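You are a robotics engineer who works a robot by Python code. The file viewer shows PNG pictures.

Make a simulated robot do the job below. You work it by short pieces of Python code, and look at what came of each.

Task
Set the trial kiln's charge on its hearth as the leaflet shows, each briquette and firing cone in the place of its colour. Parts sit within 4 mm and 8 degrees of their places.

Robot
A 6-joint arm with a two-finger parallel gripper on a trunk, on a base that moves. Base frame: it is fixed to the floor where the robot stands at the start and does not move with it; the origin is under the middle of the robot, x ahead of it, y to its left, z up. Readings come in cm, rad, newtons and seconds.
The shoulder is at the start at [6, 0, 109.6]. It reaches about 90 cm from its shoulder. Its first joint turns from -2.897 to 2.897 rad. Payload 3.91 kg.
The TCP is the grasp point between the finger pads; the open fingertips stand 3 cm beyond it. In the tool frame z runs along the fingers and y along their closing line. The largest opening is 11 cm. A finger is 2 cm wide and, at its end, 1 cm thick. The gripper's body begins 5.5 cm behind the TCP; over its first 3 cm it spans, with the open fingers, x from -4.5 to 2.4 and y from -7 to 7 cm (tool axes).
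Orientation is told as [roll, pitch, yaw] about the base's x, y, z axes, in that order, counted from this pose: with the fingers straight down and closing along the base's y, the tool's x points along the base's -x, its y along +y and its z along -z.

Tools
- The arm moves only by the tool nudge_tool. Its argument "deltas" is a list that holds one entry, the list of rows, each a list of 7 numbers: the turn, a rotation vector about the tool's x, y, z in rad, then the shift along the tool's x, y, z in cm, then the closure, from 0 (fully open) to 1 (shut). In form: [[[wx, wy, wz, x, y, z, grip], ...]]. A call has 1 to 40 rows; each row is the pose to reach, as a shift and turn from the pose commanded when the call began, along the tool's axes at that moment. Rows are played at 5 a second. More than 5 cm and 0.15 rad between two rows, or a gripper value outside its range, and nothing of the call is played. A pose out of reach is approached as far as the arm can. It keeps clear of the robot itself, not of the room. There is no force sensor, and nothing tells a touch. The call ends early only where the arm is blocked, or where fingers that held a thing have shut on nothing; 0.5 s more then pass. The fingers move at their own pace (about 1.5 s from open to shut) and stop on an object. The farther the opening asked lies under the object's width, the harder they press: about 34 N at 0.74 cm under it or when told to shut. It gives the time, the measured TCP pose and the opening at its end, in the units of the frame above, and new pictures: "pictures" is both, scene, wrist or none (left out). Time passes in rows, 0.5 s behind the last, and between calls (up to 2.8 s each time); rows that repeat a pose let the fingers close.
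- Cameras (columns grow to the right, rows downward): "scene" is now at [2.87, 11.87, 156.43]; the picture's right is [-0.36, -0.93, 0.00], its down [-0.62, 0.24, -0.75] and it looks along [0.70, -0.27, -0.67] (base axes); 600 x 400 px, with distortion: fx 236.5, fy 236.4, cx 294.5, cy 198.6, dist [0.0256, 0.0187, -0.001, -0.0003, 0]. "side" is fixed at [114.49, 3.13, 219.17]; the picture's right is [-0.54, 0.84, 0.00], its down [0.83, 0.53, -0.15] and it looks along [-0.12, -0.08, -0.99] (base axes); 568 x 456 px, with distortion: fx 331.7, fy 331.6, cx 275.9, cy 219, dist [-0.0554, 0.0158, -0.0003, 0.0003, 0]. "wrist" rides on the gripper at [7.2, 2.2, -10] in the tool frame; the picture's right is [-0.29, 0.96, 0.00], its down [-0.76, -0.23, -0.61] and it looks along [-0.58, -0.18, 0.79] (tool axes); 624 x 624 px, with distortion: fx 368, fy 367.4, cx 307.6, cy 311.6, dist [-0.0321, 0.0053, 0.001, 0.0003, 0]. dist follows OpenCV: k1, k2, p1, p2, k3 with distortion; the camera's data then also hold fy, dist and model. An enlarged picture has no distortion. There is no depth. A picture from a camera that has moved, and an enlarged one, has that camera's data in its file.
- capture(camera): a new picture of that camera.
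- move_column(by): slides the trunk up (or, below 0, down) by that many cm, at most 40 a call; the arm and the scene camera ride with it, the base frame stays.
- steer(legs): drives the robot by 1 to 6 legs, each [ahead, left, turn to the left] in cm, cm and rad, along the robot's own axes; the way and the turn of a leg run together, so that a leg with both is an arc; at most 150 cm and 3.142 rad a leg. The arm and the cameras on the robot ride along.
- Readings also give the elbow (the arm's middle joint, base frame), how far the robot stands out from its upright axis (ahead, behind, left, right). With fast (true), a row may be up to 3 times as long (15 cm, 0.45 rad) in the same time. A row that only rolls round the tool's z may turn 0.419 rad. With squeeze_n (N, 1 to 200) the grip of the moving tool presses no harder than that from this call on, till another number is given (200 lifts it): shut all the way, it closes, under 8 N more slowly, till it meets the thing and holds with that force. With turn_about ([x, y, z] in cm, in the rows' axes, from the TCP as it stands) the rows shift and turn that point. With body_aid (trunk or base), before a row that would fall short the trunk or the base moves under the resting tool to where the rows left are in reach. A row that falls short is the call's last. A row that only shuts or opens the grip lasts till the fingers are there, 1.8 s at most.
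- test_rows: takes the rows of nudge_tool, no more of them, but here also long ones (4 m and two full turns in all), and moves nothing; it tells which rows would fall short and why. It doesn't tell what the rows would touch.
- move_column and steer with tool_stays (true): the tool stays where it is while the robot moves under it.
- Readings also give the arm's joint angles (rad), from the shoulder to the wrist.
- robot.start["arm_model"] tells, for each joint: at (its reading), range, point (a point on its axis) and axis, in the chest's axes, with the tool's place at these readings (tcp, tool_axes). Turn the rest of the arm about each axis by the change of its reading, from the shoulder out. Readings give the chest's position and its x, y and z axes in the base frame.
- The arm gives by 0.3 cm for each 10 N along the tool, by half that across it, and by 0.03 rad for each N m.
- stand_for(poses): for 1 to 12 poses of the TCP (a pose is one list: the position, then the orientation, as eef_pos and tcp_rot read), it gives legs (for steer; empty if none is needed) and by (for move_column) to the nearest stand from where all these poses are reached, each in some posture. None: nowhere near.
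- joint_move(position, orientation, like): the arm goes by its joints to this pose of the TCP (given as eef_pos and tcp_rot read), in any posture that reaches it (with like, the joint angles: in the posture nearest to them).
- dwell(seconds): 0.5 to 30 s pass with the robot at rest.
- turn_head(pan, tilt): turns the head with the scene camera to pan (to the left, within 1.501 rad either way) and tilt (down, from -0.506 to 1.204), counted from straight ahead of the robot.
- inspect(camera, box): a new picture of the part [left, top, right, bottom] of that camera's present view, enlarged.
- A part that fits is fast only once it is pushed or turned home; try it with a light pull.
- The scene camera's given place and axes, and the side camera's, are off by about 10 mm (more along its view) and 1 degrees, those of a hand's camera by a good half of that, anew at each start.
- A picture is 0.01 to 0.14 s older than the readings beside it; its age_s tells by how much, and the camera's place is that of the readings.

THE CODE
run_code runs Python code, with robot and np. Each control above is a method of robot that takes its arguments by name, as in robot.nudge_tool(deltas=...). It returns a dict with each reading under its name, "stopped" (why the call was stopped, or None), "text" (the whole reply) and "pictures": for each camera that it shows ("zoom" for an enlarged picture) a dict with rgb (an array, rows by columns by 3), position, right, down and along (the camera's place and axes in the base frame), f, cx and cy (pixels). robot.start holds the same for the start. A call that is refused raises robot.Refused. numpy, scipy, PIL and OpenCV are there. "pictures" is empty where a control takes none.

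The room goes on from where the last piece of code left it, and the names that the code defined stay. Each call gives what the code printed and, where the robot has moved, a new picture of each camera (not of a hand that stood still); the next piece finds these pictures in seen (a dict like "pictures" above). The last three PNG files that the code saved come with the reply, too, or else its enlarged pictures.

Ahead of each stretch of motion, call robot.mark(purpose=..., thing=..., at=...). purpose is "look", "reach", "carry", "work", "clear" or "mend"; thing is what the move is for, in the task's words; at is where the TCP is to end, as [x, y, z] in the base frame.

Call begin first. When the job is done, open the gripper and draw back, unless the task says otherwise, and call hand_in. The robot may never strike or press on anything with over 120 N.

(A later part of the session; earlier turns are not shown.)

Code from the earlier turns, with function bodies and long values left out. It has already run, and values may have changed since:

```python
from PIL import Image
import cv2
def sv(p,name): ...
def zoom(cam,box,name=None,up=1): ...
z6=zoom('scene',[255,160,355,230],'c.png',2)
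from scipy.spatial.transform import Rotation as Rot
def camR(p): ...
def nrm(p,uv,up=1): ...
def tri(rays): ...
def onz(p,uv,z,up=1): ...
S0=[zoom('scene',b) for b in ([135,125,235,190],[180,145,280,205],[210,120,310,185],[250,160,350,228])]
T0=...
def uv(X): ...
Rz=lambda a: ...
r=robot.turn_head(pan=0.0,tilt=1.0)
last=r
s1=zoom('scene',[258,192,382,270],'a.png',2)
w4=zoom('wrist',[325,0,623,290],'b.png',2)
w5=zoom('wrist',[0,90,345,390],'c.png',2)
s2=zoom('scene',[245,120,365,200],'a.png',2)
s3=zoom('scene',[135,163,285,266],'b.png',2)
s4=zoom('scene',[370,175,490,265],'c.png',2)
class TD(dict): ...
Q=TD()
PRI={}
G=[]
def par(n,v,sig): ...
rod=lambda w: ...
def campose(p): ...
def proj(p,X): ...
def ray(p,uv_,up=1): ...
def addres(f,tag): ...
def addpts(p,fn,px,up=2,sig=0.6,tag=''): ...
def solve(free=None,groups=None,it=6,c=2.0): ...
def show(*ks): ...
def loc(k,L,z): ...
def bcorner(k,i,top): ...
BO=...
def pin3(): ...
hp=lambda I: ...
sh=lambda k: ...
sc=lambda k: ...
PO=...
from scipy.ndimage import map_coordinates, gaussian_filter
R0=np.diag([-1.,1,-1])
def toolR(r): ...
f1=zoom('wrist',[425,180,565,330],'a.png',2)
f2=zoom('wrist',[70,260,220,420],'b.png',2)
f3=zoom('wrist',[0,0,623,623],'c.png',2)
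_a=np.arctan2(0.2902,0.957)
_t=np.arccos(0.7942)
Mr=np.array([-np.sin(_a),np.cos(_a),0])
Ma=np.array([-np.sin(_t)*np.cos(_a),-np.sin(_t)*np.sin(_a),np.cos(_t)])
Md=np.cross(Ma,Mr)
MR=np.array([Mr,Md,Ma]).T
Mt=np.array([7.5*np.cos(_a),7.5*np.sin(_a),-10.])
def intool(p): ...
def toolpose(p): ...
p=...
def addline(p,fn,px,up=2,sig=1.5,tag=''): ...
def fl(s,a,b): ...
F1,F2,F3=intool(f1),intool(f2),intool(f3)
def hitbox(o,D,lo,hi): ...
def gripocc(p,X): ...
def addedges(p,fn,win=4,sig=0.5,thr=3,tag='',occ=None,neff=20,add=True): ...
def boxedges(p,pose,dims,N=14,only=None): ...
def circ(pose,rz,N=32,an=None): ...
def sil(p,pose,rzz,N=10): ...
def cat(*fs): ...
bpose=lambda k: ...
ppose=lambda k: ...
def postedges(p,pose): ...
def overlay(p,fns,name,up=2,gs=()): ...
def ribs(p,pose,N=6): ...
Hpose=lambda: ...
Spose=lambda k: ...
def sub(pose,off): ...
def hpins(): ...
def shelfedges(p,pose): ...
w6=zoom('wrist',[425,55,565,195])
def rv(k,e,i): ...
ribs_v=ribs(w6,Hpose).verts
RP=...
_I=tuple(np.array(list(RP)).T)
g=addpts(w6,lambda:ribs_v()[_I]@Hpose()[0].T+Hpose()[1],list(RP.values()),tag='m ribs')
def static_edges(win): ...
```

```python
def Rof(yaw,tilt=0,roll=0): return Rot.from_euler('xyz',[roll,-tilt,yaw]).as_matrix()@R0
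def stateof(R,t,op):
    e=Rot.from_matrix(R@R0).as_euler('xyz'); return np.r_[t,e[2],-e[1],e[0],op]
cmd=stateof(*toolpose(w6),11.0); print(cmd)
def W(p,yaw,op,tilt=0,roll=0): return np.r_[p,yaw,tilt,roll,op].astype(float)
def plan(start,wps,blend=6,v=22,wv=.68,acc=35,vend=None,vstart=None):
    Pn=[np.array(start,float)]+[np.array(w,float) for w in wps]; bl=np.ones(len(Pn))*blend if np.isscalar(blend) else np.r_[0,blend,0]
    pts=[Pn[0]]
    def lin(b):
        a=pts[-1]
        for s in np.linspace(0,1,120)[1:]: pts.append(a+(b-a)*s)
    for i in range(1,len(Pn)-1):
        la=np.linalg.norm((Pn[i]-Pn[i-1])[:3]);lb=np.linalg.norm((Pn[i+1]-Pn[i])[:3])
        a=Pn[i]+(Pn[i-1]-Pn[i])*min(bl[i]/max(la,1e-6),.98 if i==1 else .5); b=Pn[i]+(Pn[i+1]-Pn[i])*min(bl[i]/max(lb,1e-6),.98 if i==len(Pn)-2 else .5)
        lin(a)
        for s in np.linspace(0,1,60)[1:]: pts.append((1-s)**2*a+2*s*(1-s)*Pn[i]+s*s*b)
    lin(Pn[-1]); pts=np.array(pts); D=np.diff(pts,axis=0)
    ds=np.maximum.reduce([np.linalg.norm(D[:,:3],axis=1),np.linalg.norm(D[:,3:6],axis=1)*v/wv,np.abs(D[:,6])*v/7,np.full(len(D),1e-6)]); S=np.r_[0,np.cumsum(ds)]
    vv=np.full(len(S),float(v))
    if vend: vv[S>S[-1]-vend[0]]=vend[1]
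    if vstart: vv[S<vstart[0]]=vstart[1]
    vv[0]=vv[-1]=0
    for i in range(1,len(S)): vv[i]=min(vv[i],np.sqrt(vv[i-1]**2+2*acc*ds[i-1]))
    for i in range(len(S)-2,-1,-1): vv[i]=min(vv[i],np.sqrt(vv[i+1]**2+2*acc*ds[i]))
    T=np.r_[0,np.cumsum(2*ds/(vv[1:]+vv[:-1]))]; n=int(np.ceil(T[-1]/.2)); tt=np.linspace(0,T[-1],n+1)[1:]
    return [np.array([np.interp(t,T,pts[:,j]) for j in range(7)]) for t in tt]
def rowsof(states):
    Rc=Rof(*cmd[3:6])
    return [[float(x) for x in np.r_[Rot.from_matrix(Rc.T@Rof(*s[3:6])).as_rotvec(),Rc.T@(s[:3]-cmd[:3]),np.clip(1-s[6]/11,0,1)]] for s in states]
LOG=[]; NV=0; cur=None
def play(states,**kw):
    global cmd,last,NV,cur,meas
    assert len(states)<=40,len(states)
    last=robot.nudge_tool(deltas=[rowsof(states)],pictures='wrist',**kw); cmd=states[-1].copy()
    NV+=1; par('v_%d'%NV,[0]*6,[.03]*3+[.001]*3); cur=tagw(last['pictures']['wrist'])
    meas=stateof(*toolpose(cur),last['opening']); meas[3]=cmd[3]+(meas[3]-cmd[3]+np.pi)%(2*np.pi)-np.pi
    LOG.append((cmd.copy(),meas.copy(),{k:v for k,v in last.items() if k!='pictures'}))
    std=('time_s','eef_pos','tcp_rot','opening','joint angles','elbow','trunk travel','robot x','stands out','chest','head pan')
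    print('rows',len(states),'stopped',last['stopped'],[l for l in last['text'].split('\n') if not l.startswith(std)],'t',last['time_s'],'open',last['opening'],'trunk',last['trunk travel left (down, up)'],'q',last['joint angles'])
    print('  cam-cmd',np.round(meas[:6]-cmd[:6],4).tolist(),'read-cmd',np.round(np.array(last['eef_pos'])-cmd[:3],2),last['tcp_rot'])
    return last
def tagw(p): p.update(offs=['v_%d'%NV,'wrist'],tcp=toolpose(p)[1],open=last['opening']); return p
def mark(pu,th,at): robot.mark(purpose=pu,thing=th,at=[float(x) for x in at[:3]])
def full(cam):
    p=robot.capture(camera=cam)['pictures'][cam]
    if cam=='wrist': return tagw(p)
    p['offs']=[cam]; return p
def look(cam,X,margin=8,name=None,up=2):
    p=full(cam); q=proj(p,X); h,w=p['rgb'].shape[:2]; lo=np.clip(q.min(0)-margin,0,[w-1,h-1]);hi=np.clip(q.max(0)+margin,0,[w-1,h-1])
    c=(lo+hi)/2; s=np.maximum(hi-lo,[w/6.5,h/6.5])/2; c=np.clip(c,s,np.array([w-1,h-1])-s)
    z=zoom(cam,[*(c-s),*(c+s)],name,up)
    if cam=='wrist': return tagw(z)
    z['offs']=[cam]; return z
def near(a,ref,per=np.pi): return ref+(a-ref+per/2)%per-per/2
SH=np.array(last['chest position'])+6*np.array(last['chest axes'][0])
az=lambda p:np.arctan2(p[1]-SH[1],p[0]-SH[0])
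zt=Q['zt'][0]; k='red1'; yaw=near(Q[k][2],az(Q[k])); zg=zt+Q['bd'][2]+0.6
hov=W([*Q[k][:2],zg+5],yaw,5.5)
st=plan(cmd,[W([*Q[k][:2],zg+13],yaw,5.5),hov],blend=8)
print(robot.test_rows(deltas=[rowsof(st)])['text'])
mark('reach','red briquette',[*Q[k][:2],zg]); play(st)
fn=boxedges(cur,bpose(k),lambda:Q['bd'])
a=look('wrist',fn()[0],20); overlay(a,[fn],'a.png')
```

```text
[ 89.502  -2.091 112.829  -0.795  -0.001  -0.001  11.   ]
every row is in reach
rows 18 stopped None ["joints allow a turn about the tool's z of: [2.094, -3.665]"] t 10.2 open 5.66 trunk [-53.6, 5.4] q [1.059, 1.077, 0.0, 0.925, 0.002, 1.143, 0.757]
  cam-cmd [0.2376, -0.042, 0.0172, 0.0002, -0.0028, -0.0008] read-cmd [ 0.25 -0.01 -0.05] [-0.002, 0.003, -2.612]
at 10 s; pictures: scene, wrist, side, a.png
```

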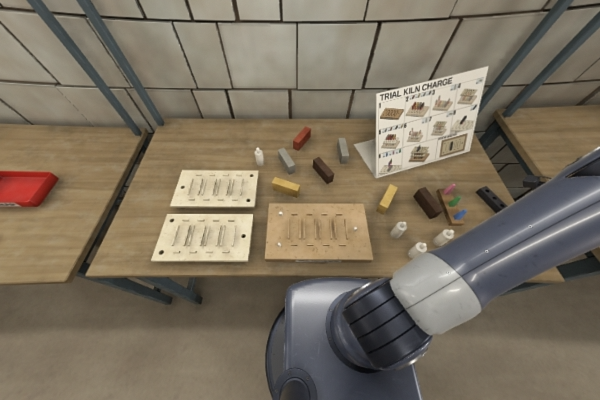

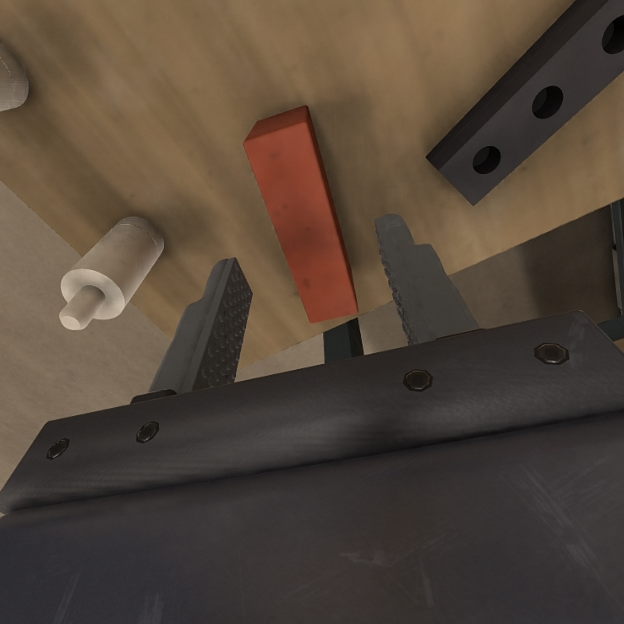

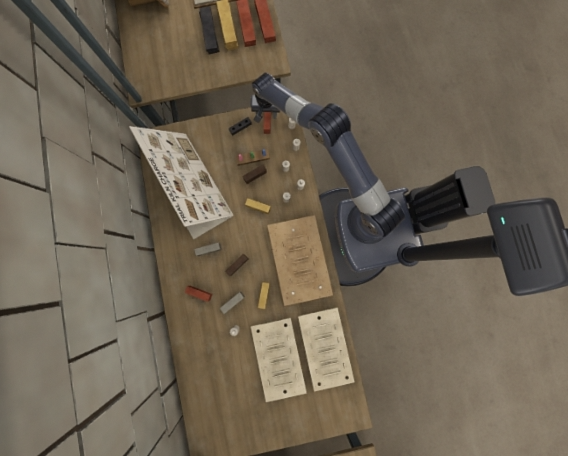

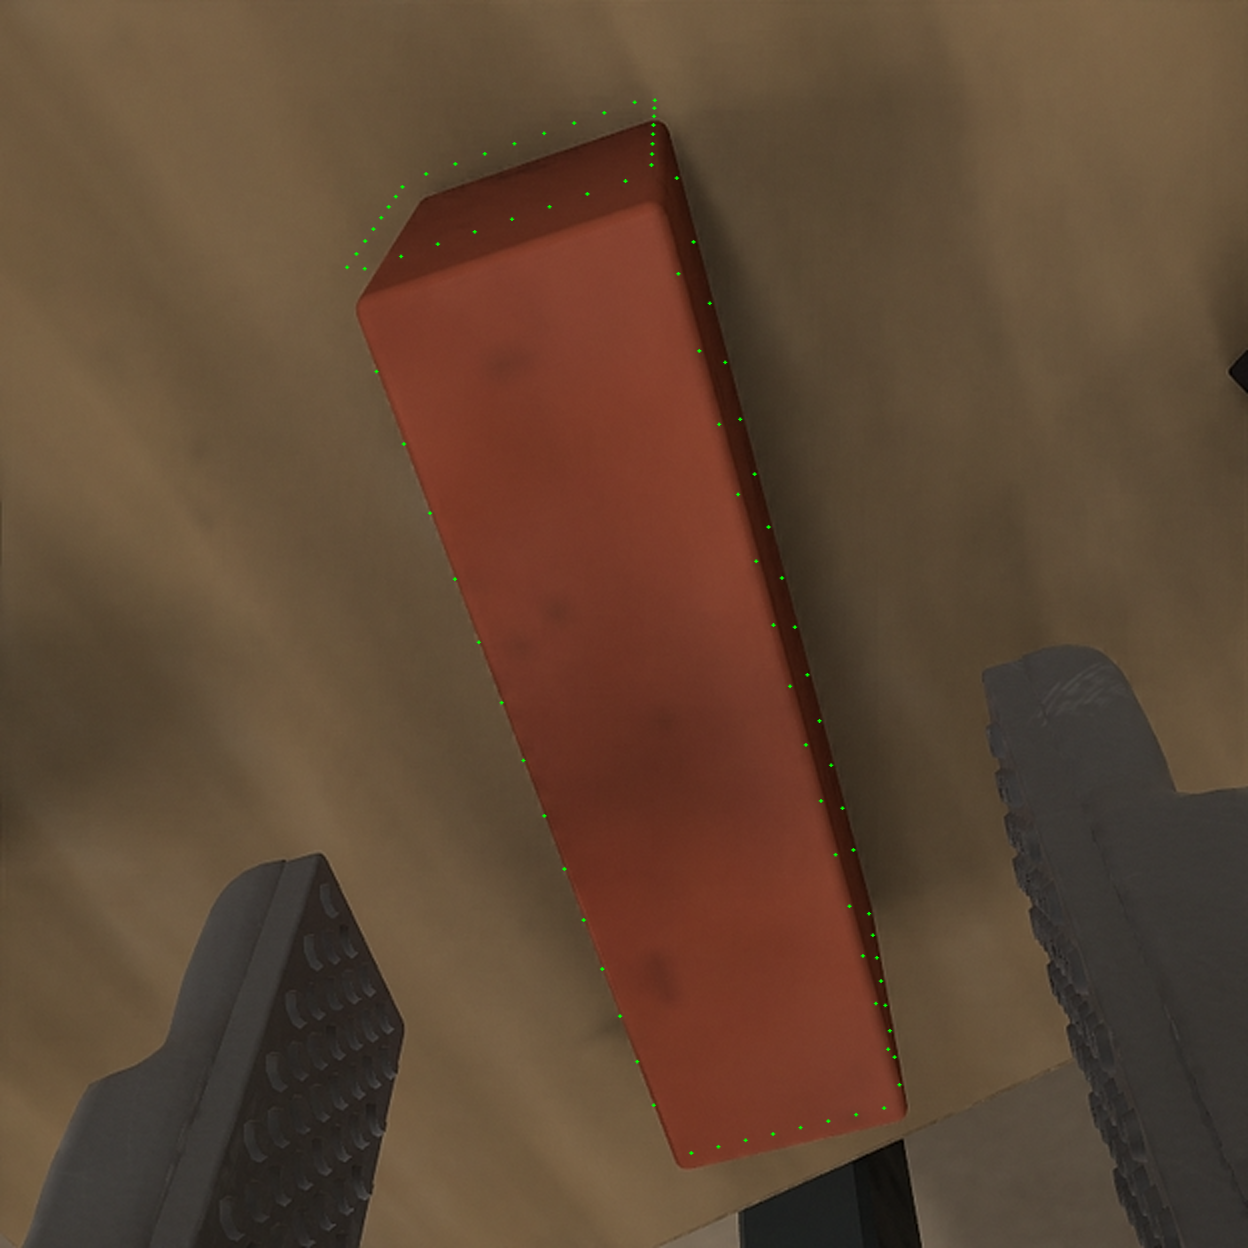

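```python
def refit(p,mk,free,wins=(20,8,3),tag='',sig=.7,keep=True,**kw):
    g=None
    for w in wins:
        if g is not None: G[:]=[h for h in G if h is not g]
        g=addedges(p,mk(),w,sig=sig if w<=4 else w/4,tag=tag,**kw)
        if g is None: print('no edges',tag); return None
        solve(free=free,groups=[g],it=5)
    if not keep: G[:]=[h for h in G if h is not g]
    return g
def loose(k,s=(1,.02)): PRI[k]=(PRI[k][0],np.array([s[0]]*3+[s[1]]*3))
def tight(k): loose(k,(.04,.001))
loose('v_1')
g=refit(a,lambda:boxedges(a,bpose('red1'),lambda:Q['bd']),['v_1'],(25,10,3),'e1 red1',sig=1.2)
b=look('wrist',postedges(cur,ppose('p1'))()[0],20)
g2=refit(b,lambda:postedges(b,ppose('p1')),['v_1'],(15,8,3),'e1 p1',sig=1)
tight('v_1'); solve(c=1e3,it=2); solve(it=4); show('wrist','fg','zt','H','v_0','v_1','bd','ab','red1')
print(np.median(np.abs(g['f']())),np.median(np.abs(g2['f']())))
L1=zoom('scene',[372,125,445,180],'a.png',2.5)
L2=zoom('scene',[425,100,490,165],'b.png',2.5)
s5=zoom('scene',[410,175,515,235],'c.png',2); s5['offs']=['scene']
w7=tagw(zoom('wrist',[415,0,623,215]))
```

```text
wrist [-0.0792, 0.3157, -0.2531, 0.0042, 0.0015, -0.0031] +- [0.0218, 0.0412, 0.0903, 0.001, 0.0013, 0.001]
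fg [0.9791, 5.5274, 3.0036] +- [0.0091, 0.0279, 0.0596]
zt [81.9329] +- [0.108]
H [107.4129, 9.0922, 0.7759] +- [0.0615, 0.065, 0.0015]
v_0 [-0.0121, -0.0082, 0.019, 0.0004, -0.0009, -0.0002] +- [0.0288, 0.029, 0.0262, 0.0008, 0.0008, 0.0009]
v_1 [0.0206, 0.016, -0.0341, 0.0006, 0.0, 0.0001] +- [0.0373, 0.0376, 0.0305, 0.0009, 0.0009, 0.0009]
bd [9.9152, 2.7446, 4.6359] +- [0.0144, 0.0057, 0.0101]
ab [12.1892, 5.489] +- [0.017, 0.0097]
red1 [64.4777, -33.8432, 0.5261] +- [0.0483, 0.0422, 0.0021]
0.41256706825820494 0.18834257518330771
at 10 s; pictures: a.png, b.png, c.png
```

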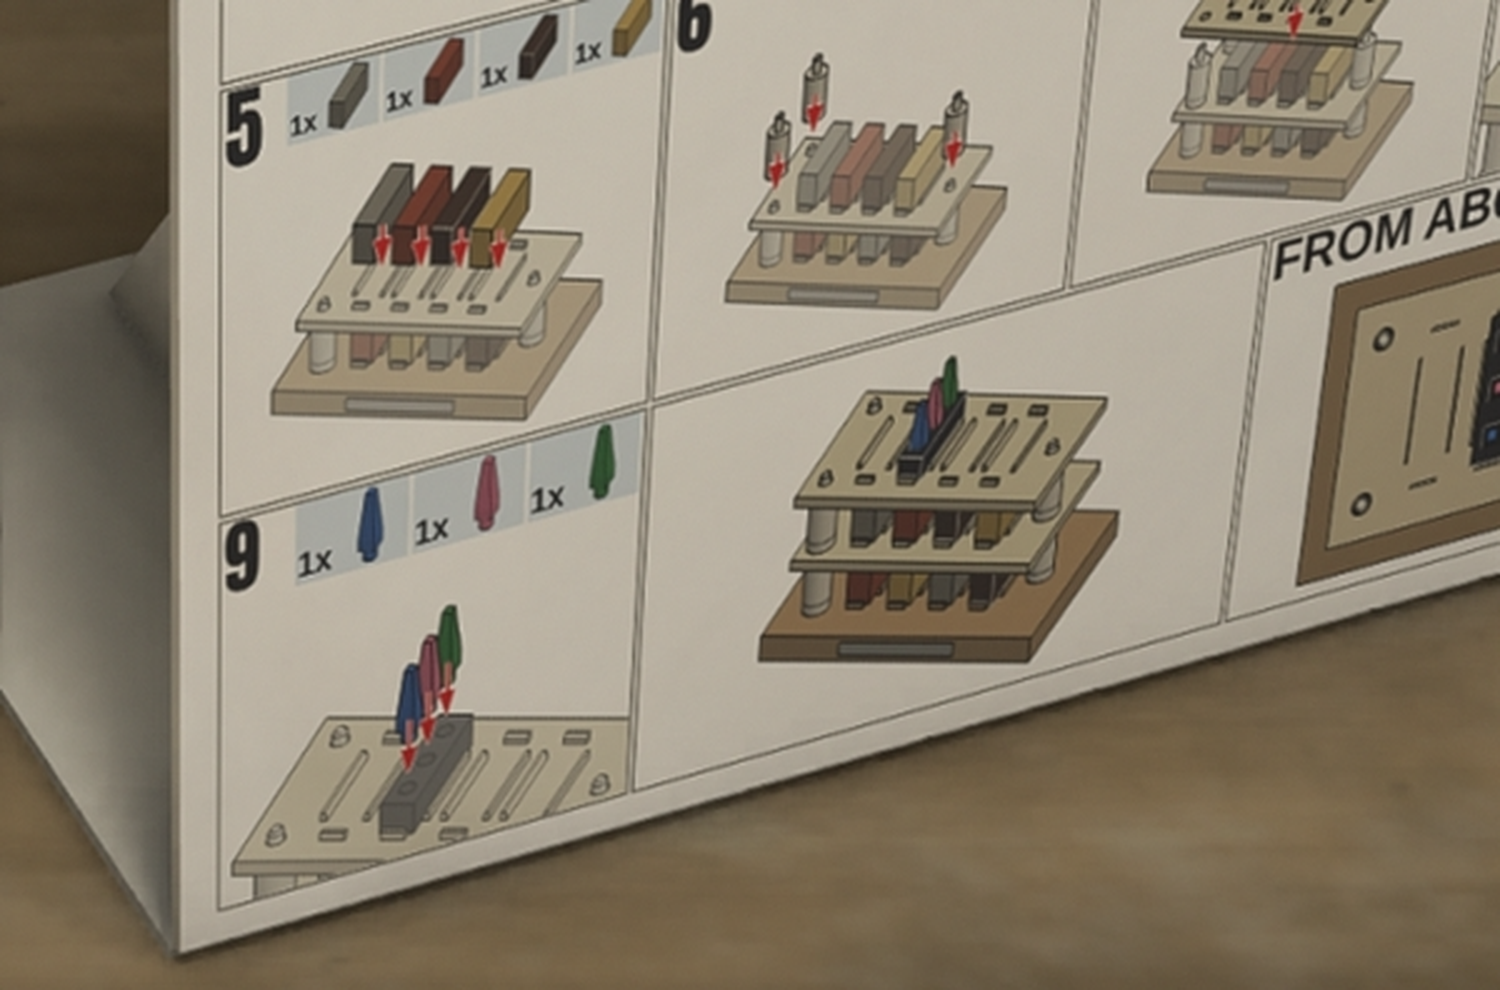

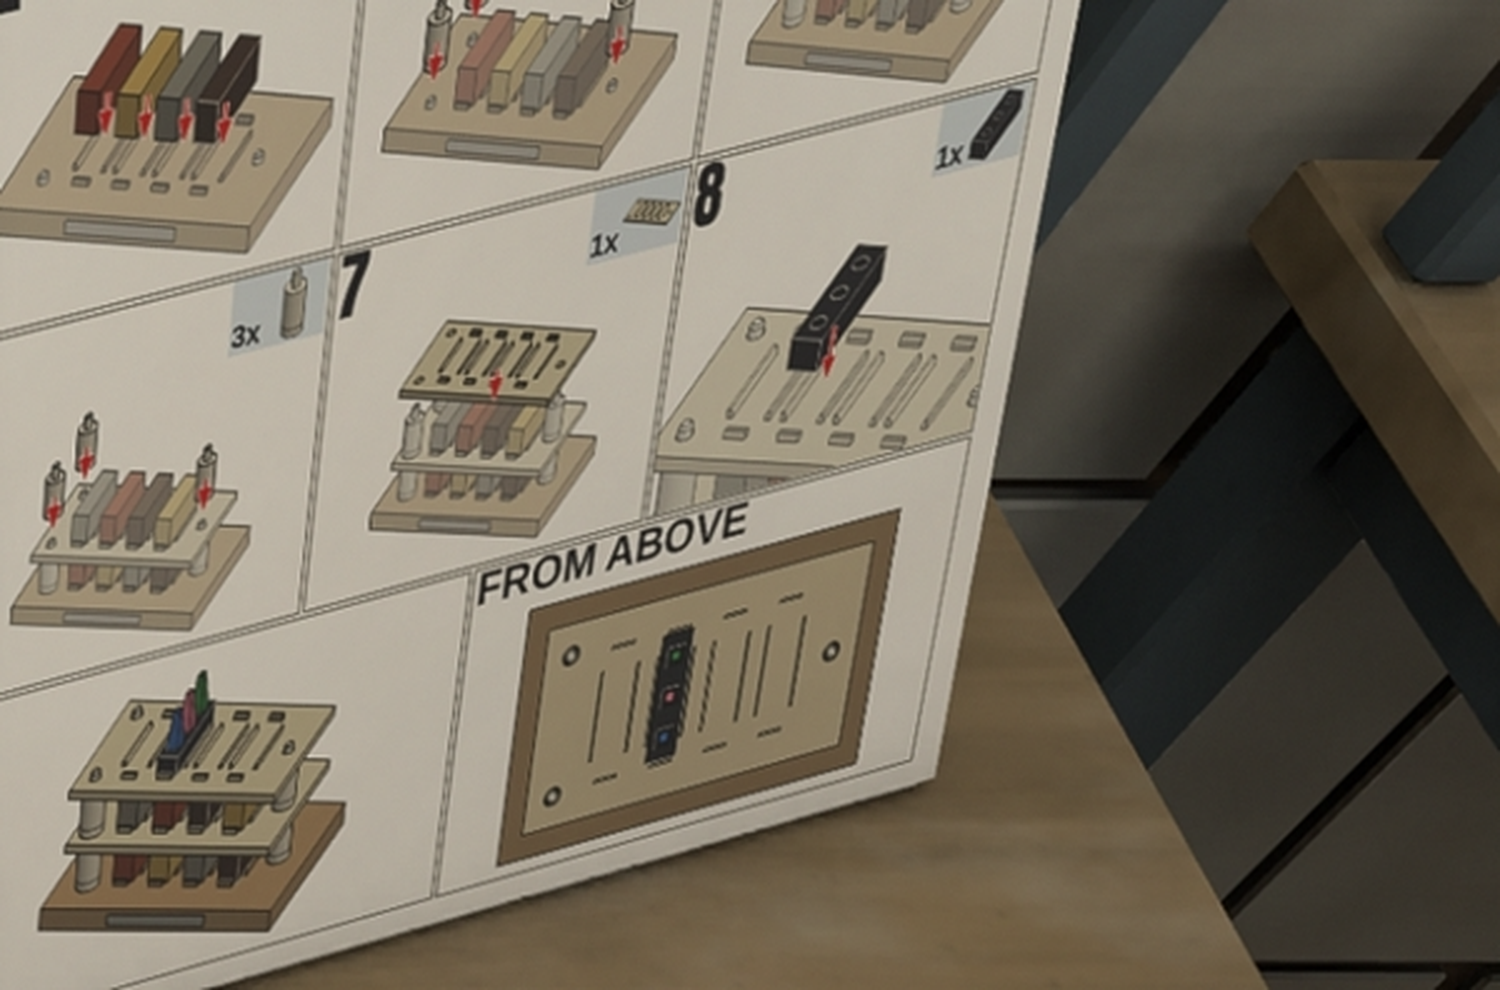

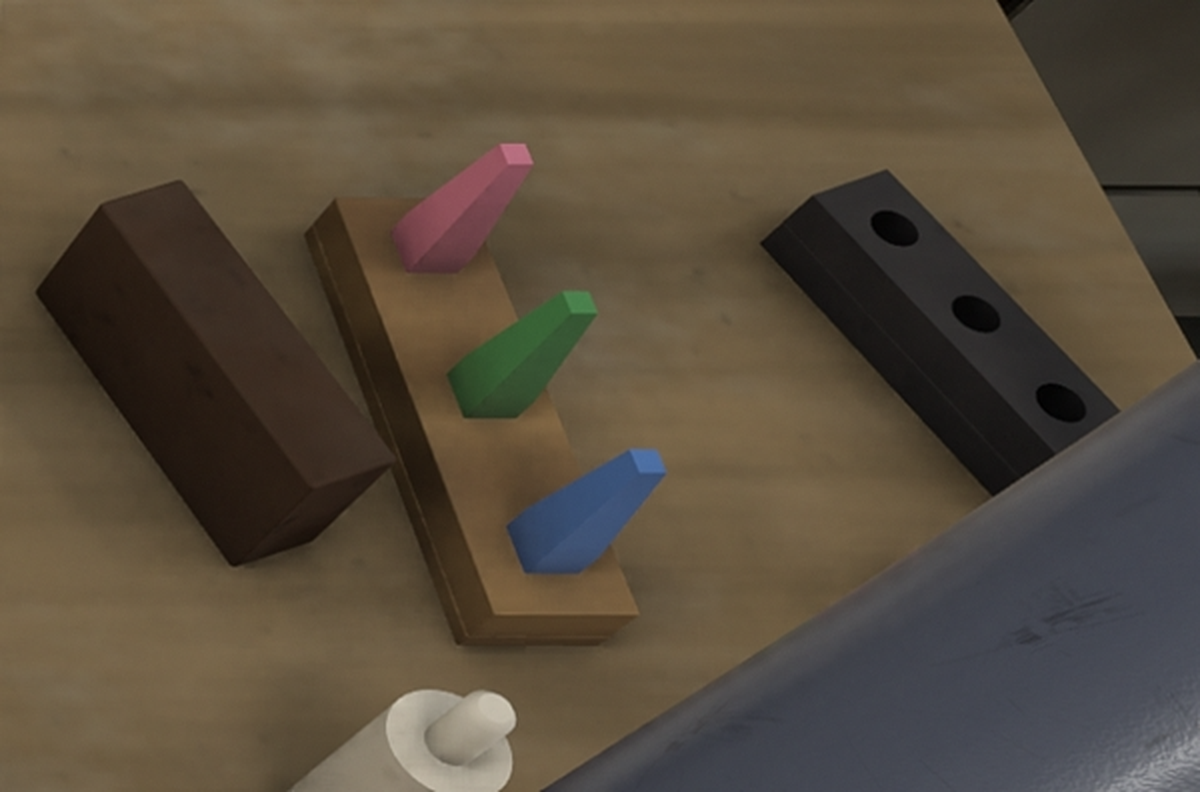

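```python
zt=Q['zt'][0]; zg=zt+Q['bd'][2]+0.6
err=meas-cmd; err[6]=0; err[4:6]=0
gp=W([*Q['red1'][:2],zg],near(Q['red1'][2],cmd[3]),4.4)-err
def shut(s): s=s.copy(); s[6]=0; return s
def opened(s,o): s=s.copy(); s[6]=o; return s
play(plan(cmd,[gp],v=12)+[shut(gp)],squeeze_n=25)
def inhand(name,init):
    par(name,init,[1,1,1,.1,.1,.1])
    return lambda:(R0@rod(Q[name][3:]),R0@Q[name][:3])     # in the tool frame; parameters in the upright hand frame
hp_=inhand('ih',[0,0,zt-meas[2],0,0,0])
a=look('wrist',boxedges(cur,bpose('red1'),lambda:Q['bd'])()[0],20)
overlay(a,[boxedges(a,bpose('red1'),lambda:Q['bd'])],'a.png');
```

```text
rows 5 stopped None ["joints allow a turn about the tool's z of: [2.269, -3.665]"] t 12.2 open 2.76 trunk [-53.6, 5.4] q [1.065, 1.162, 0.0, 0.92, -0.002, 1.059, 0.754]
  cam-cmd [0.2023, -0.0683, -0.1128, 0.0031, 0.0009, -0.001] read-cmd [ 0.08 -0.03 -0.06] [-0.002, -0.001, -2.613]
at 12 s; pictures: scene, wrist, side, a.png
```

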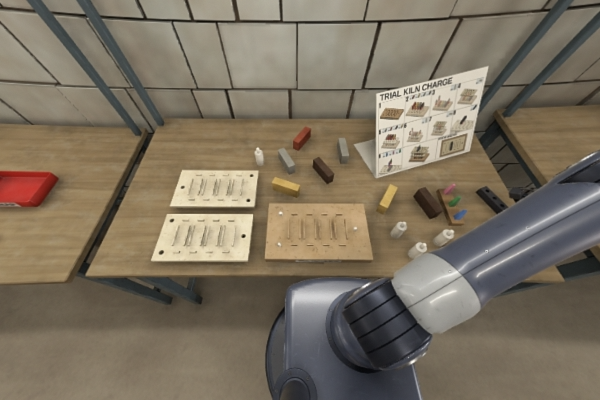

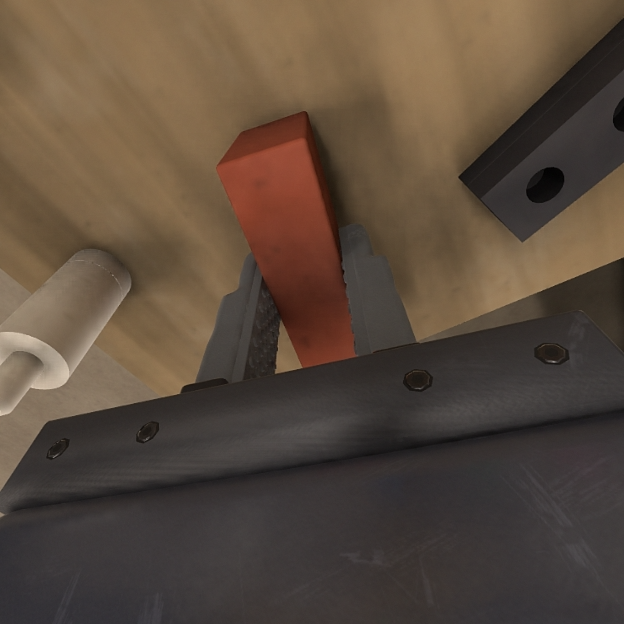

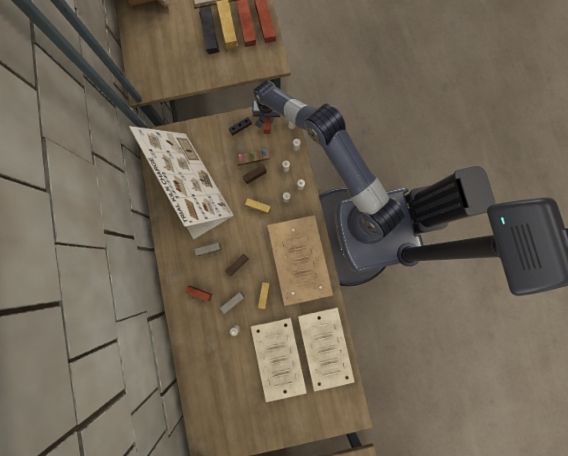

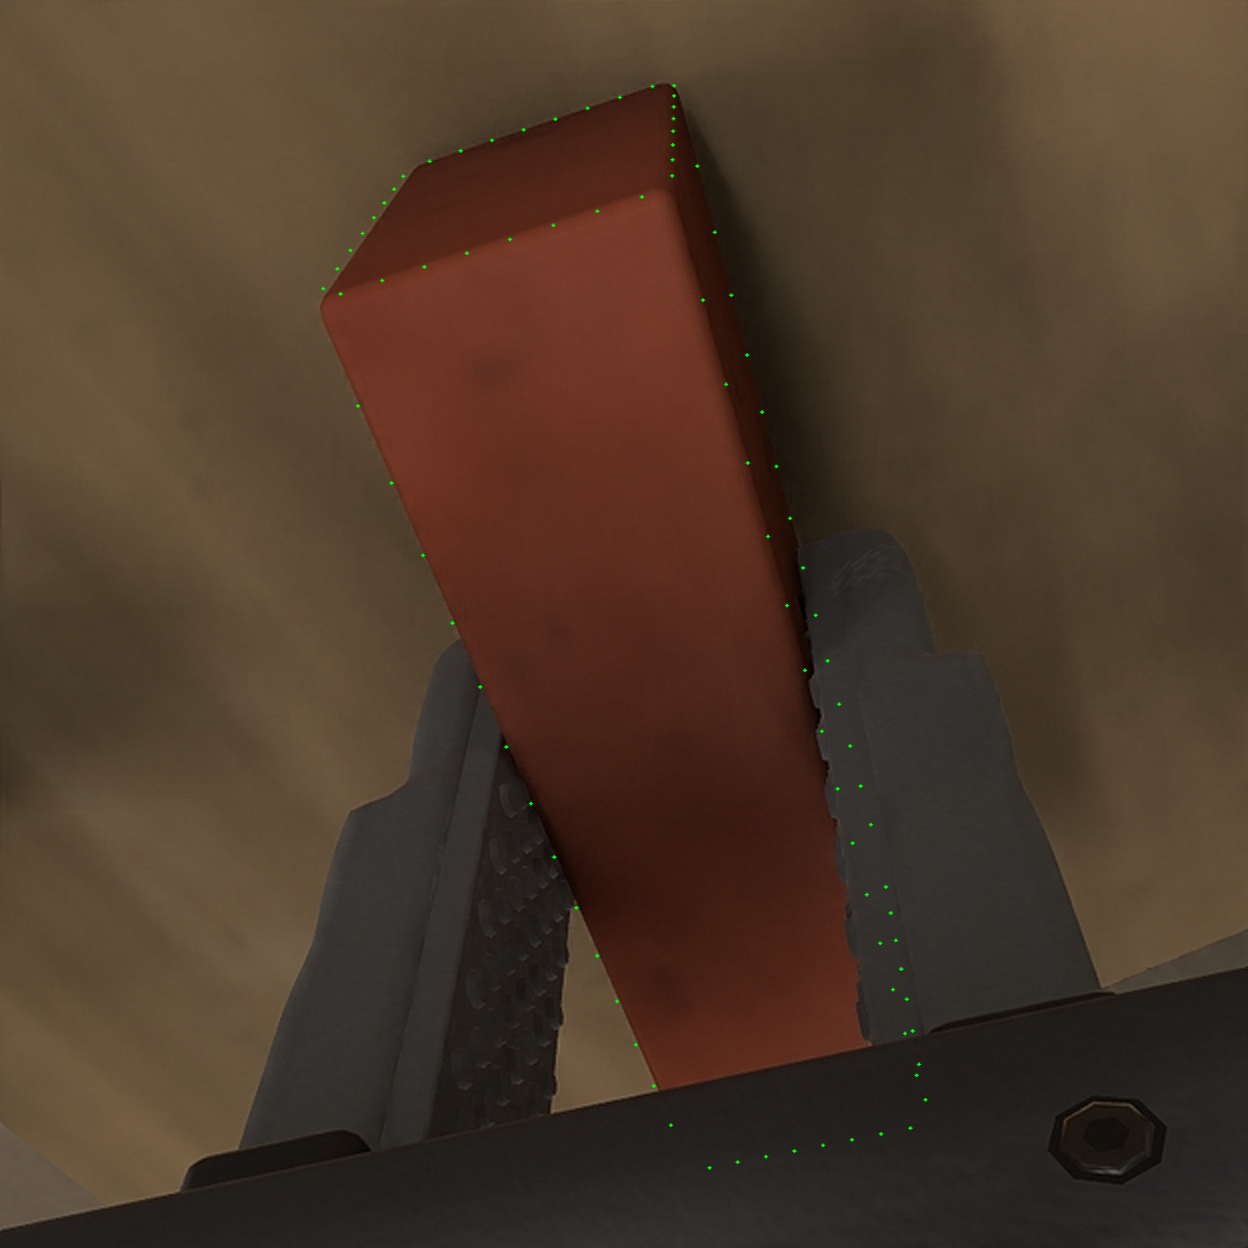

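```python
w8=tagw(zoom('wrist',[420,10,623,250]))
b=look('wrist',postedges(cur,ppose('p1'))()[0],20); addedges(b,postedges(b,ppose('p1')),5,sig=1,tag='e2 p1')
def rel(pose):   # part's origin in the upright hand frame
    R,t=toolpose(cur); o=Q['v_%d'%NV]; return (R@R0).T@(pose()[1]-t-o[:3])
held=rel(bpose('red1')); print(held)
def bed(pose,i): R,t=pose(); return t+R@[(1.5-i)*Q['rb'][0],0,0]
def over(X,yaw,h=0,tilt=0,op=0): return W(X-Rof(yaw,tilt)@R0@held+[0,0,h],yaw,op,tilt)
def up(s,h): s=s.copy(); s[2]+=h; return s
def atz(s,z): s=s.copy(); s[2]=z; return s
YH=Q['H'][2]-np.pi/2
pl=over(bed(Hpose,0),YH); zc_=cmd[2]+13
mark('carry','red briquette',pl)
play(plan(cmd,[atz(cmd,zc_),atz(pl,zc_),up(pl,1.8)],blend=[7,8]))
def wview(pose,tag,pins=True,occ=None):
    out=[]
    for box in([0,0,330,400],[294,0,623,330]):
        p=tagw(zoom('wrist',box)); out.append(p)
    return out
A,B=wview(Hpose,'')
overlay(A,[ribs(A,Hpose),hpins()],'a.png');overlay(B,[ribs(B,Hpose),hpins()],'b.png');
```

```text
[-0.049  0.    -5.106]
rows 23 stopped None ["joints allow a turn about the tool's z of: [2.443, -3.491]"] t 17.9 open 2.77 trunk [-53.6, 5.4] q [-0.499, 0.557, 0.0, 2.002, 0.005, 0.581, 0.496]
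  cam-cmd [0.2165, 0.0462, 0.0285, 0.0002, -0.0029, 0.0032] read-cmd [0.09 0.1  0.05] [0.003, 0.0, -0.796]
at 18 s; pictures: scene, wrist, side, a.png, b.png
```

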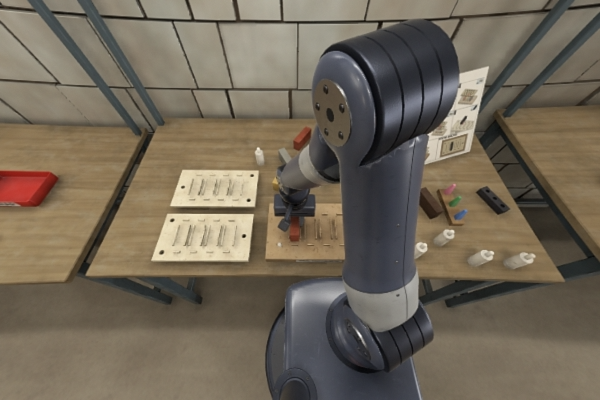

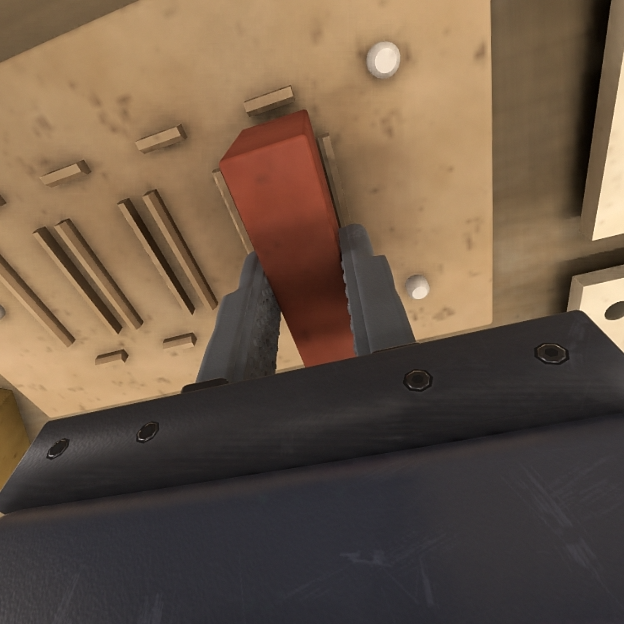

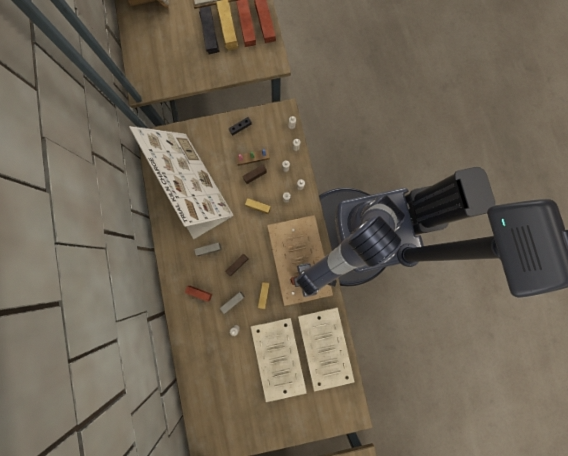

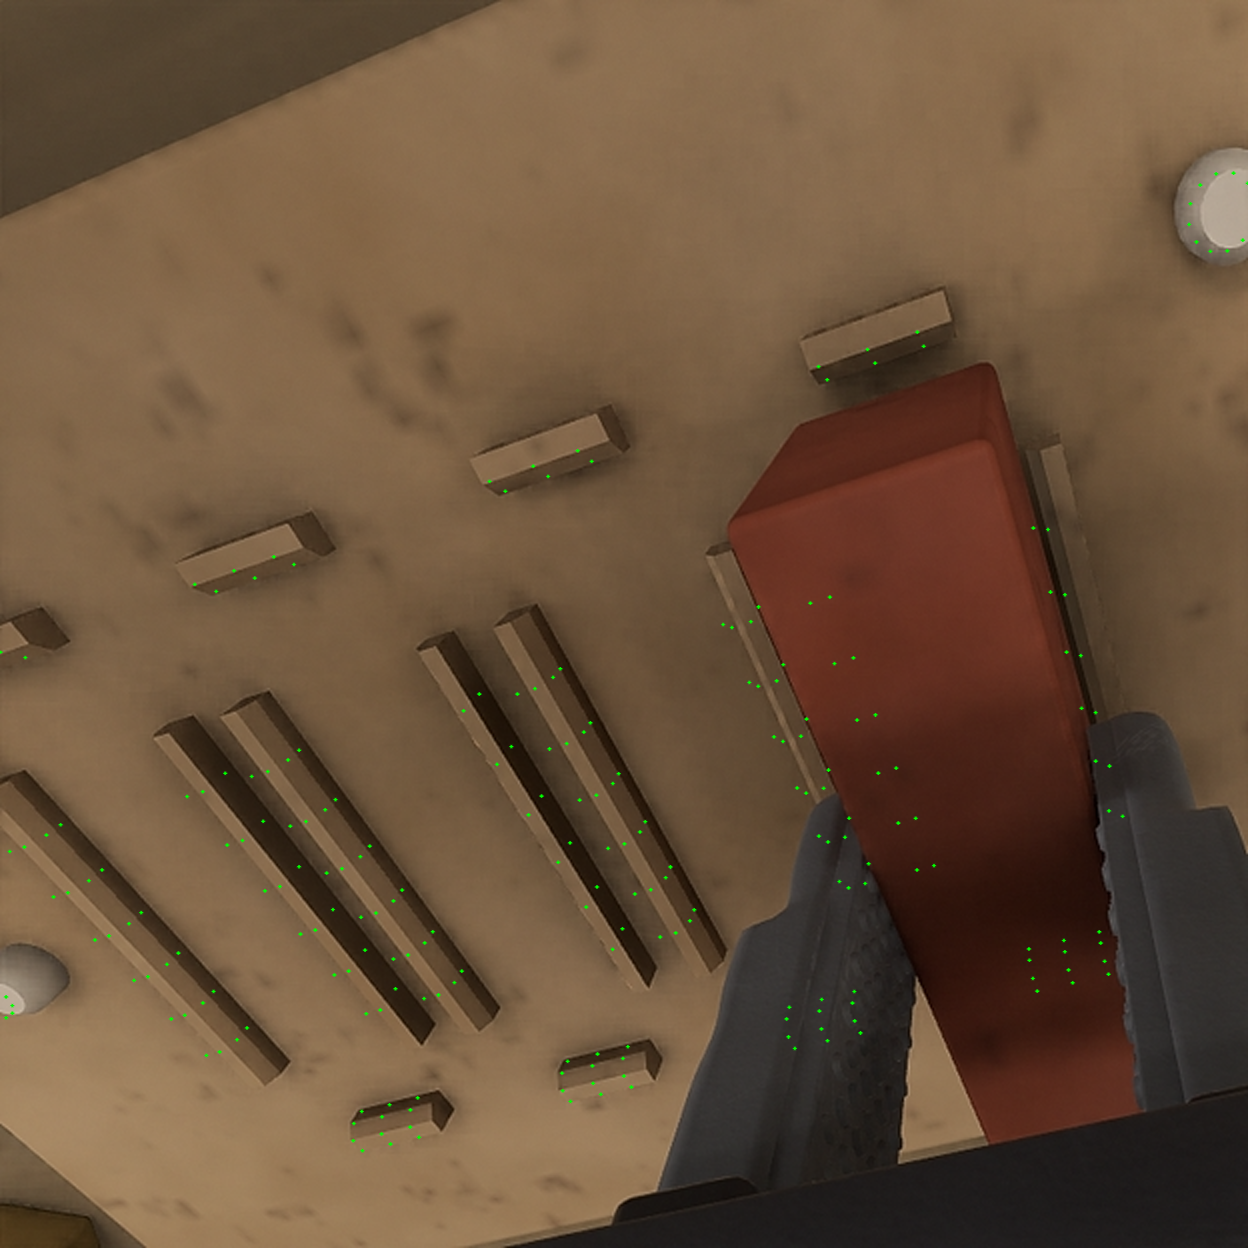

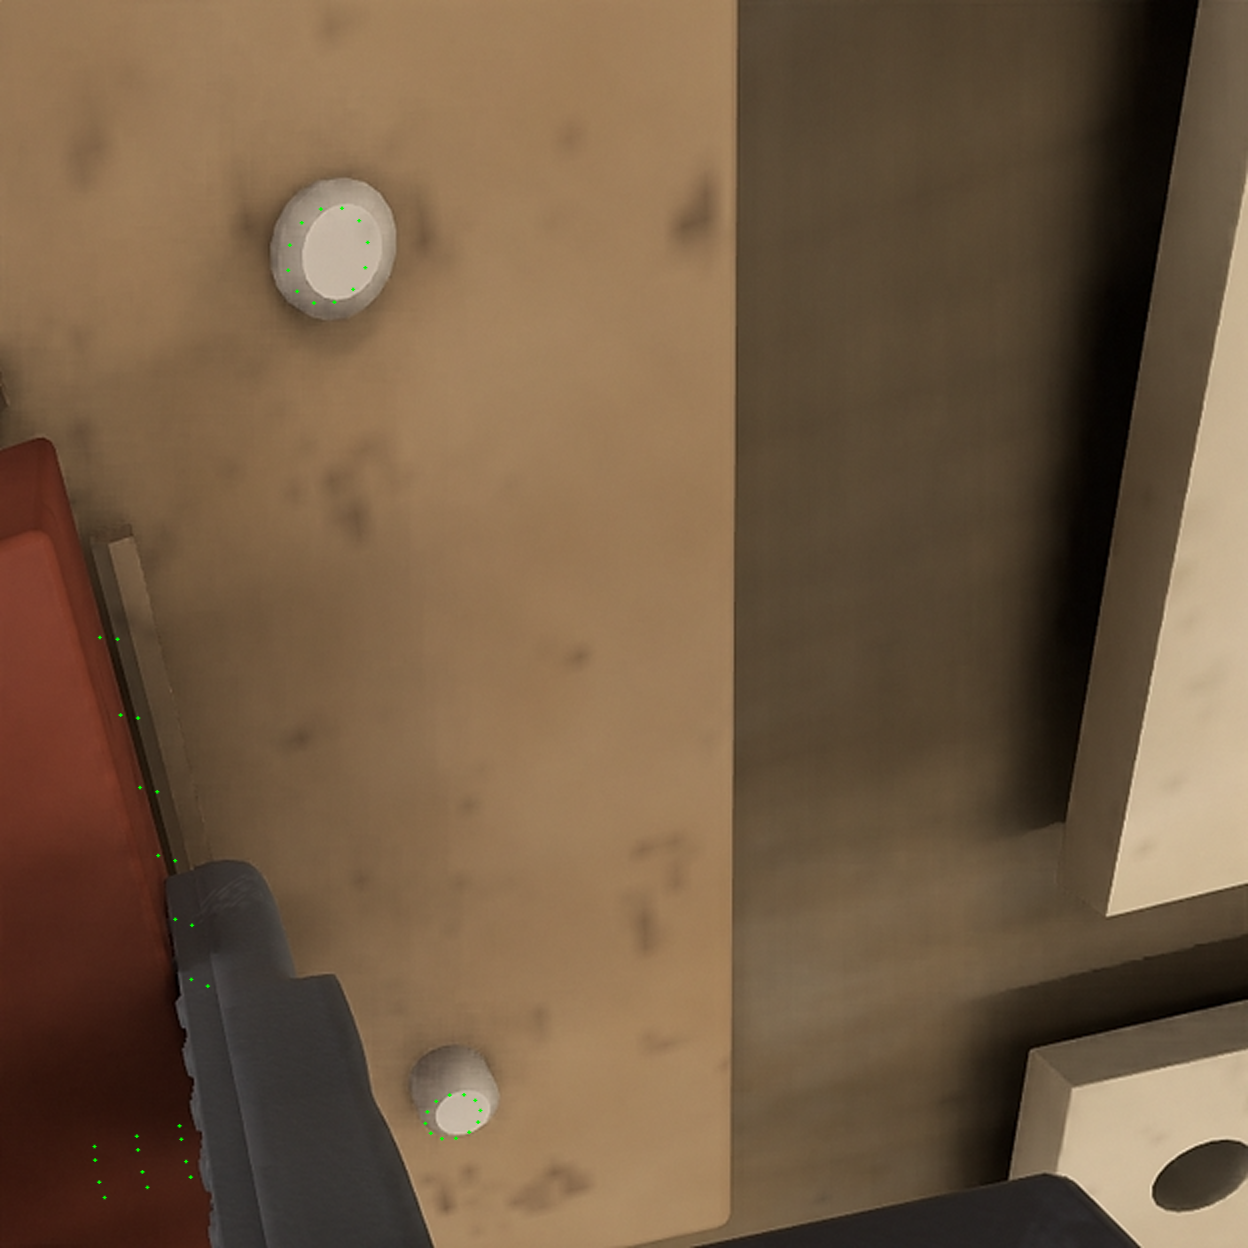

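```python
OCC=[]; HELD=None
def occ(p,X):
    o=campose(p)[1]; m=np.zeros(len(X),bool); L=list(OCC)
    if HELD is not None:
        R,t=toolpose(cur); R=R@R0; L.append((R,t+R@held,HELD))
    for R,t,d in L:
        d=np.array(d); m|=hitbox((o-t)@R,(X-o)@R,[-d[0]/2-.2,-d[1]/2-.2,0],[d[0]/2+.2,d[1]/2+.2,d[2]+.2])
    return m
def tight(k): loose(k,(.06,.0015))
def refit2(items,free,wins,tag,sig=1.,keep=True):
    gs=[]
    for w in wins:
        G[:]=[h for h in G if not any(h is g for g in gs)]
        gs=[addedges(p,mk(p),w,sig=max(sig,w/4),tag=tag,occ=occ) for p,mk in items]; gs=[g for g in gs if g]
        if not gs: print('no edges'); return gs
        solve(free=free,groups=gs,it=5)
    if not keep: G[:]=[h for h in G if not any(h is g for g in gs)]
    return gs
def actual(n=None):
    n=NV if n is None else n; m=LOG[n-1][1]; o=Q['v_%d'%n]; s=stateof(rod(o[3:])@Rof(*m[3:6]),m[:3]+o[:3],m[6]); s[3]=near(s[3],m[3],2*np.pi); return s
HELD=Q['bd'].copy(); vk='v_%d'%NV; loose(vk,(.3,.003))
refit2([(B,lambda p:hpins()),(A,lambda p:hpins())],[vk],(9,4),'t',keep=False)
gs=refit2([(B,lambda p:hpins()),(A,lambda p:ribs(p,Hpose)),(B,lambda p:shelfedges(p,Spose('S1'))),(B,lambda p:shelfedges(p,Spose('S2')))],[vk],(3,2),'e3')
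print([np.median(np.abs(g['f']())).round(2) for g in gs]); show(vk); print('act-cmd',(actual()-cmd)[:6].round(4))
for i in range(4): tight('v_%d'%i)
solve(it=4); show('wrist','fg','zt','H','hd','sd','v_0','v_1','v_2','v_3','bd','ab')
for n in(1,2,3): print(n,'act-cmd',(actual(n)-LOG[n-1][0])[:6].round(4).tolist(),'act-read',actual(n)[:3]-LOG[n-1][2]['eef_pos'])
# the held briquette, by hand camera and by head camera
def heldpose(name):
    def f():
        R,t=toolpose(_c); o=Q[_v]; R=rod(o[3:])@R@R0; return R@rod(Q[name][3:]),t+o[:3]+R@Q[name][:3]
    _c=cur;_v='v_%d'%NV
    return f
def fitheld(mk,cams=('wrist',),wins=(8,3),rot=.05):
    global HELD
    par('ih',[*held,0,0,0],[.5,.5,.5,rot,rot,rot]); ps=heldpose('ih'); pics=[look(c,mk(cur,ps)()[0],12) for c in cams]; h=HELD; HELD=None
    oc=list(OCC); OCC.clear()
    gs=refit2([(p,lambda p:mk(p,ps)) for p in pics],['ih'],wins,'t',keep=False); HELD=h; OCC.extend(oc)
    print('in hand',Q['ih'].round(3),'was',held.round(3),'res',[float(np.median(np.abs(g['f']())).round(2)) for g in gs]); return pics,ps
mkb=lambda p,ps:boxedges(p,ps,lambda:Q['bd'])
pics,ps=fitheld(mkb)
sp=look('scene',mkb(cur,ps)()[0],20); overlay(sp,[mkb(sp,ps),hpins()],'a.png');
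```

```text
[np.float64(0.23), np.float64(0.17), np.float64(0.05)]
v_3 [-0.1218, -0.0906, 0.0649, -0.001, 0.0005, -0.0005] +- [0.0137, 0.0138, 0.0093, 0.0017, 0.0016, 0.0009]
act-cmd [ 0.095 -0.044  0.093 -0.    -0.003  0.002]
wrist [-0.0577, 0.3153, -0.2263, 0.0044, 0.0001, -0.0029] +- [0.0202, 0.0419, 0.0957, 0.0011, 0.0012, 0.001]
fg [0.9777, 5.5182, 3.0027] +- [0.0093, 0.0302, 0.0596]
zt [81.8076] +- [0.1084]
H [107.5094, 9.127, 0.775] +- [0.0496, 0.0563, 0.0013]
hd [32.5, 19.7, 2.9738, 0.937] +- [1.0, 1.0, 0.0174, 0.0133]
sd [29.0347, 15.9997, 1.1, 2.9743] +- [0.037, 0.0216, 0.3, 0.0209]
v_0 [0.0051, 0.0323, 0.0249, 0.0009, -0.0019, -0.0001] +- [0.0394, 0.0376, 0.0364, 0.001, 0.0009, 0.0009]
v_1 [0.0056, -0.0104, -0.0895, 0.0005, 0.0003, 0.0003] +- [0.0425, 0.0411, 0.0339, 0.0012, 0.0013, 0.0012]
v_2 [0.0098, 0.0049, 0.0454, 0.0012, -0.0003, -0.0001] +- [0.0429, 0.0419, 0.0384, 0.0013, 0.0014, 0.0015]
v_3 [-0.0229, -0.0227, 0.0189, -0.0003, 0.0001, -0.0003] +- [0.0498, 0.0494, 0.0335, 0.0012, 0.0012, 0.0011]
bd [9.9403, 2.7516, 4.6482] +- [0.0129, 0.0054, 0.0096]
ab [12.2213, 5.5038] +- [0.0144, 0.0083]
1 act-cmd [0.2432, -0.0525, -0.0723, 0.0005, -0.0028, -0.0014] act-read [-0.01  -0.046 -0.018]
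2 act-cmd [0.2121, -0.0634, -0.0673, 0.0031, 0.0001, -0.0019] act-read [ 0.132 -0.035 -0.006]
3 act-cmd [0.1936, 0.0235, 0.0474, -0.0001, -0.0027, 0.0029] act-read [ 0.103 -0.077  0.001]
in hand [-0.003  0.014 -5.591  0.004 -0.004 -0.001] was [-0.049  0.    -5.106] res [0.49]
at 18 s; pictures: a.png
```

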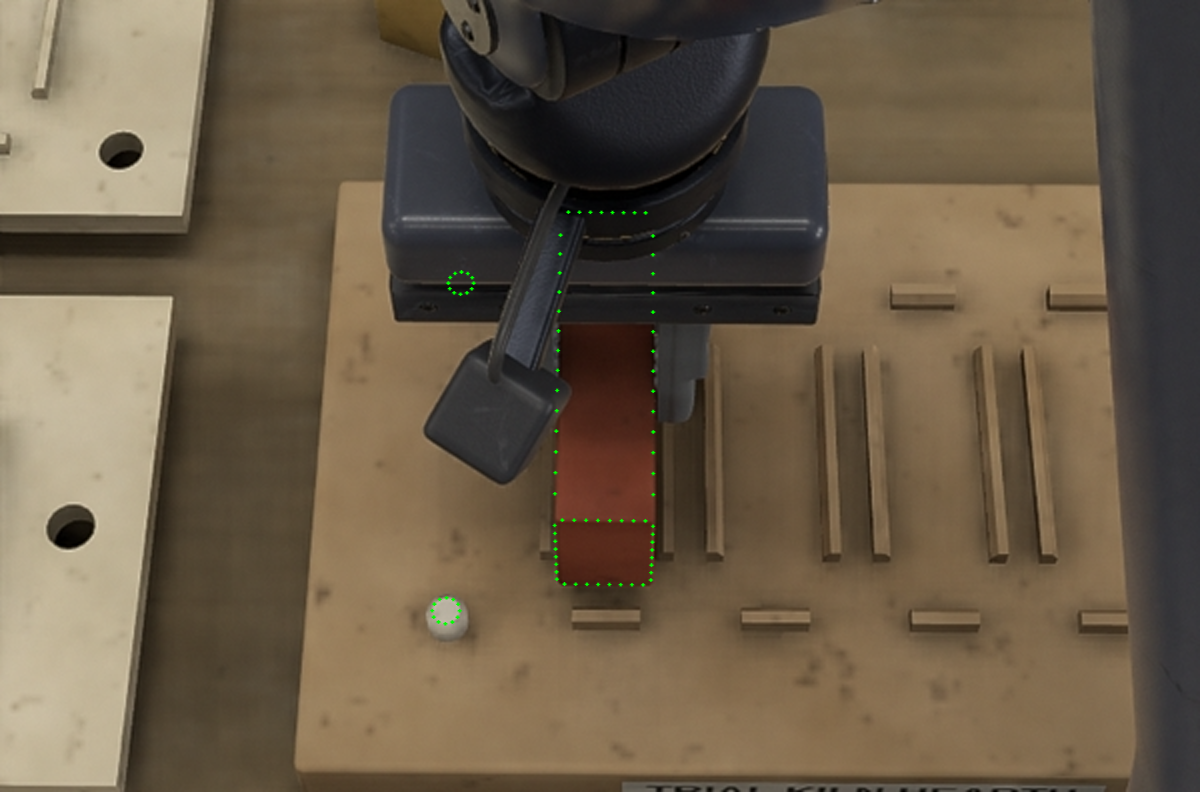

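```python
def fit_tool(p,mk,init,rot=.05):
    q=intool(p); q['open']=p['open']; par('it',[*init,0,0,0],[.5,.5,.5,rot,rot,rot]); ps=lambda:(R0@rod(Q['it'][3:]),R0@Q['it'][:3])
    g=refit(q,lambda:mk(q,ps),['it'],(10,5,3),keep=False); return Q['it'].round(3)
print('at grasp',fit_tool(a,mkb,[0,0,-5.3]))
print('now',fit_tool(pics[0],mkb,[0,0,-5.5]), robot.capture(camera='wrist')['time_s'])
r=robot.dwell(seconds=1.0); p=look('wrist',mkb(cur,ps)()[0],12)
print('after rest',fit_tool(p,mkb,[0,0,-5.5]),r['time_s'],r['eef_pos'],last['eef_pos'],toolpose(p)[1],toolpose(cur)[1],toolpose(A)[1],r['opening'])
```

```text
at grasp [ 0.005  0.006 -5.272  0.005 -0.002 -0.003]
Traceback (most recent call last):
  File "code23", line 6, in <module>
    print('now',fit_tool(pics[0],mkb,[0,0,-5.5]), robot.capture(camera='wrist')['time_s'])
                                                  ~~~~~~~~~~~~~~~~~~~~~~~~~~~~~^^^^^^^^^^
KeyError: 'time_s'
at 18 s; pictures: none, as the robot has not moved
```

```python
print('now',fit_tool(pics[0],mkb,[0,0,-5.5]))
r=robot.dwell(seconds=1.0); p=look('wrist',mkb(cur,ps)()[0],12)
print('after rest',fit_tool(p,mkb,[0,0,-5.5]),r['time_s'],r['eef_pos'],last['eef_pos'],toolpose(p)[1],toolpose(cur)[1],toolpose(A)[1],r['opening'])
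```

```text
now [ 0.006  0.004 -5.668  0.005 -0.003 -0.004]
after rest [-0.019  0.112 -5.5    0.021 -0.004  0.002] 18.9 [112.88, 14.41, 91.85] [112.88, 14.4, 91.85] [113.013  14.361  91.835] [113.006  14.346  91.832] [113.006  14.346  91.832] 2.77
at 19 s; pictures: scene, wrist, side, 077_zoom.png
```

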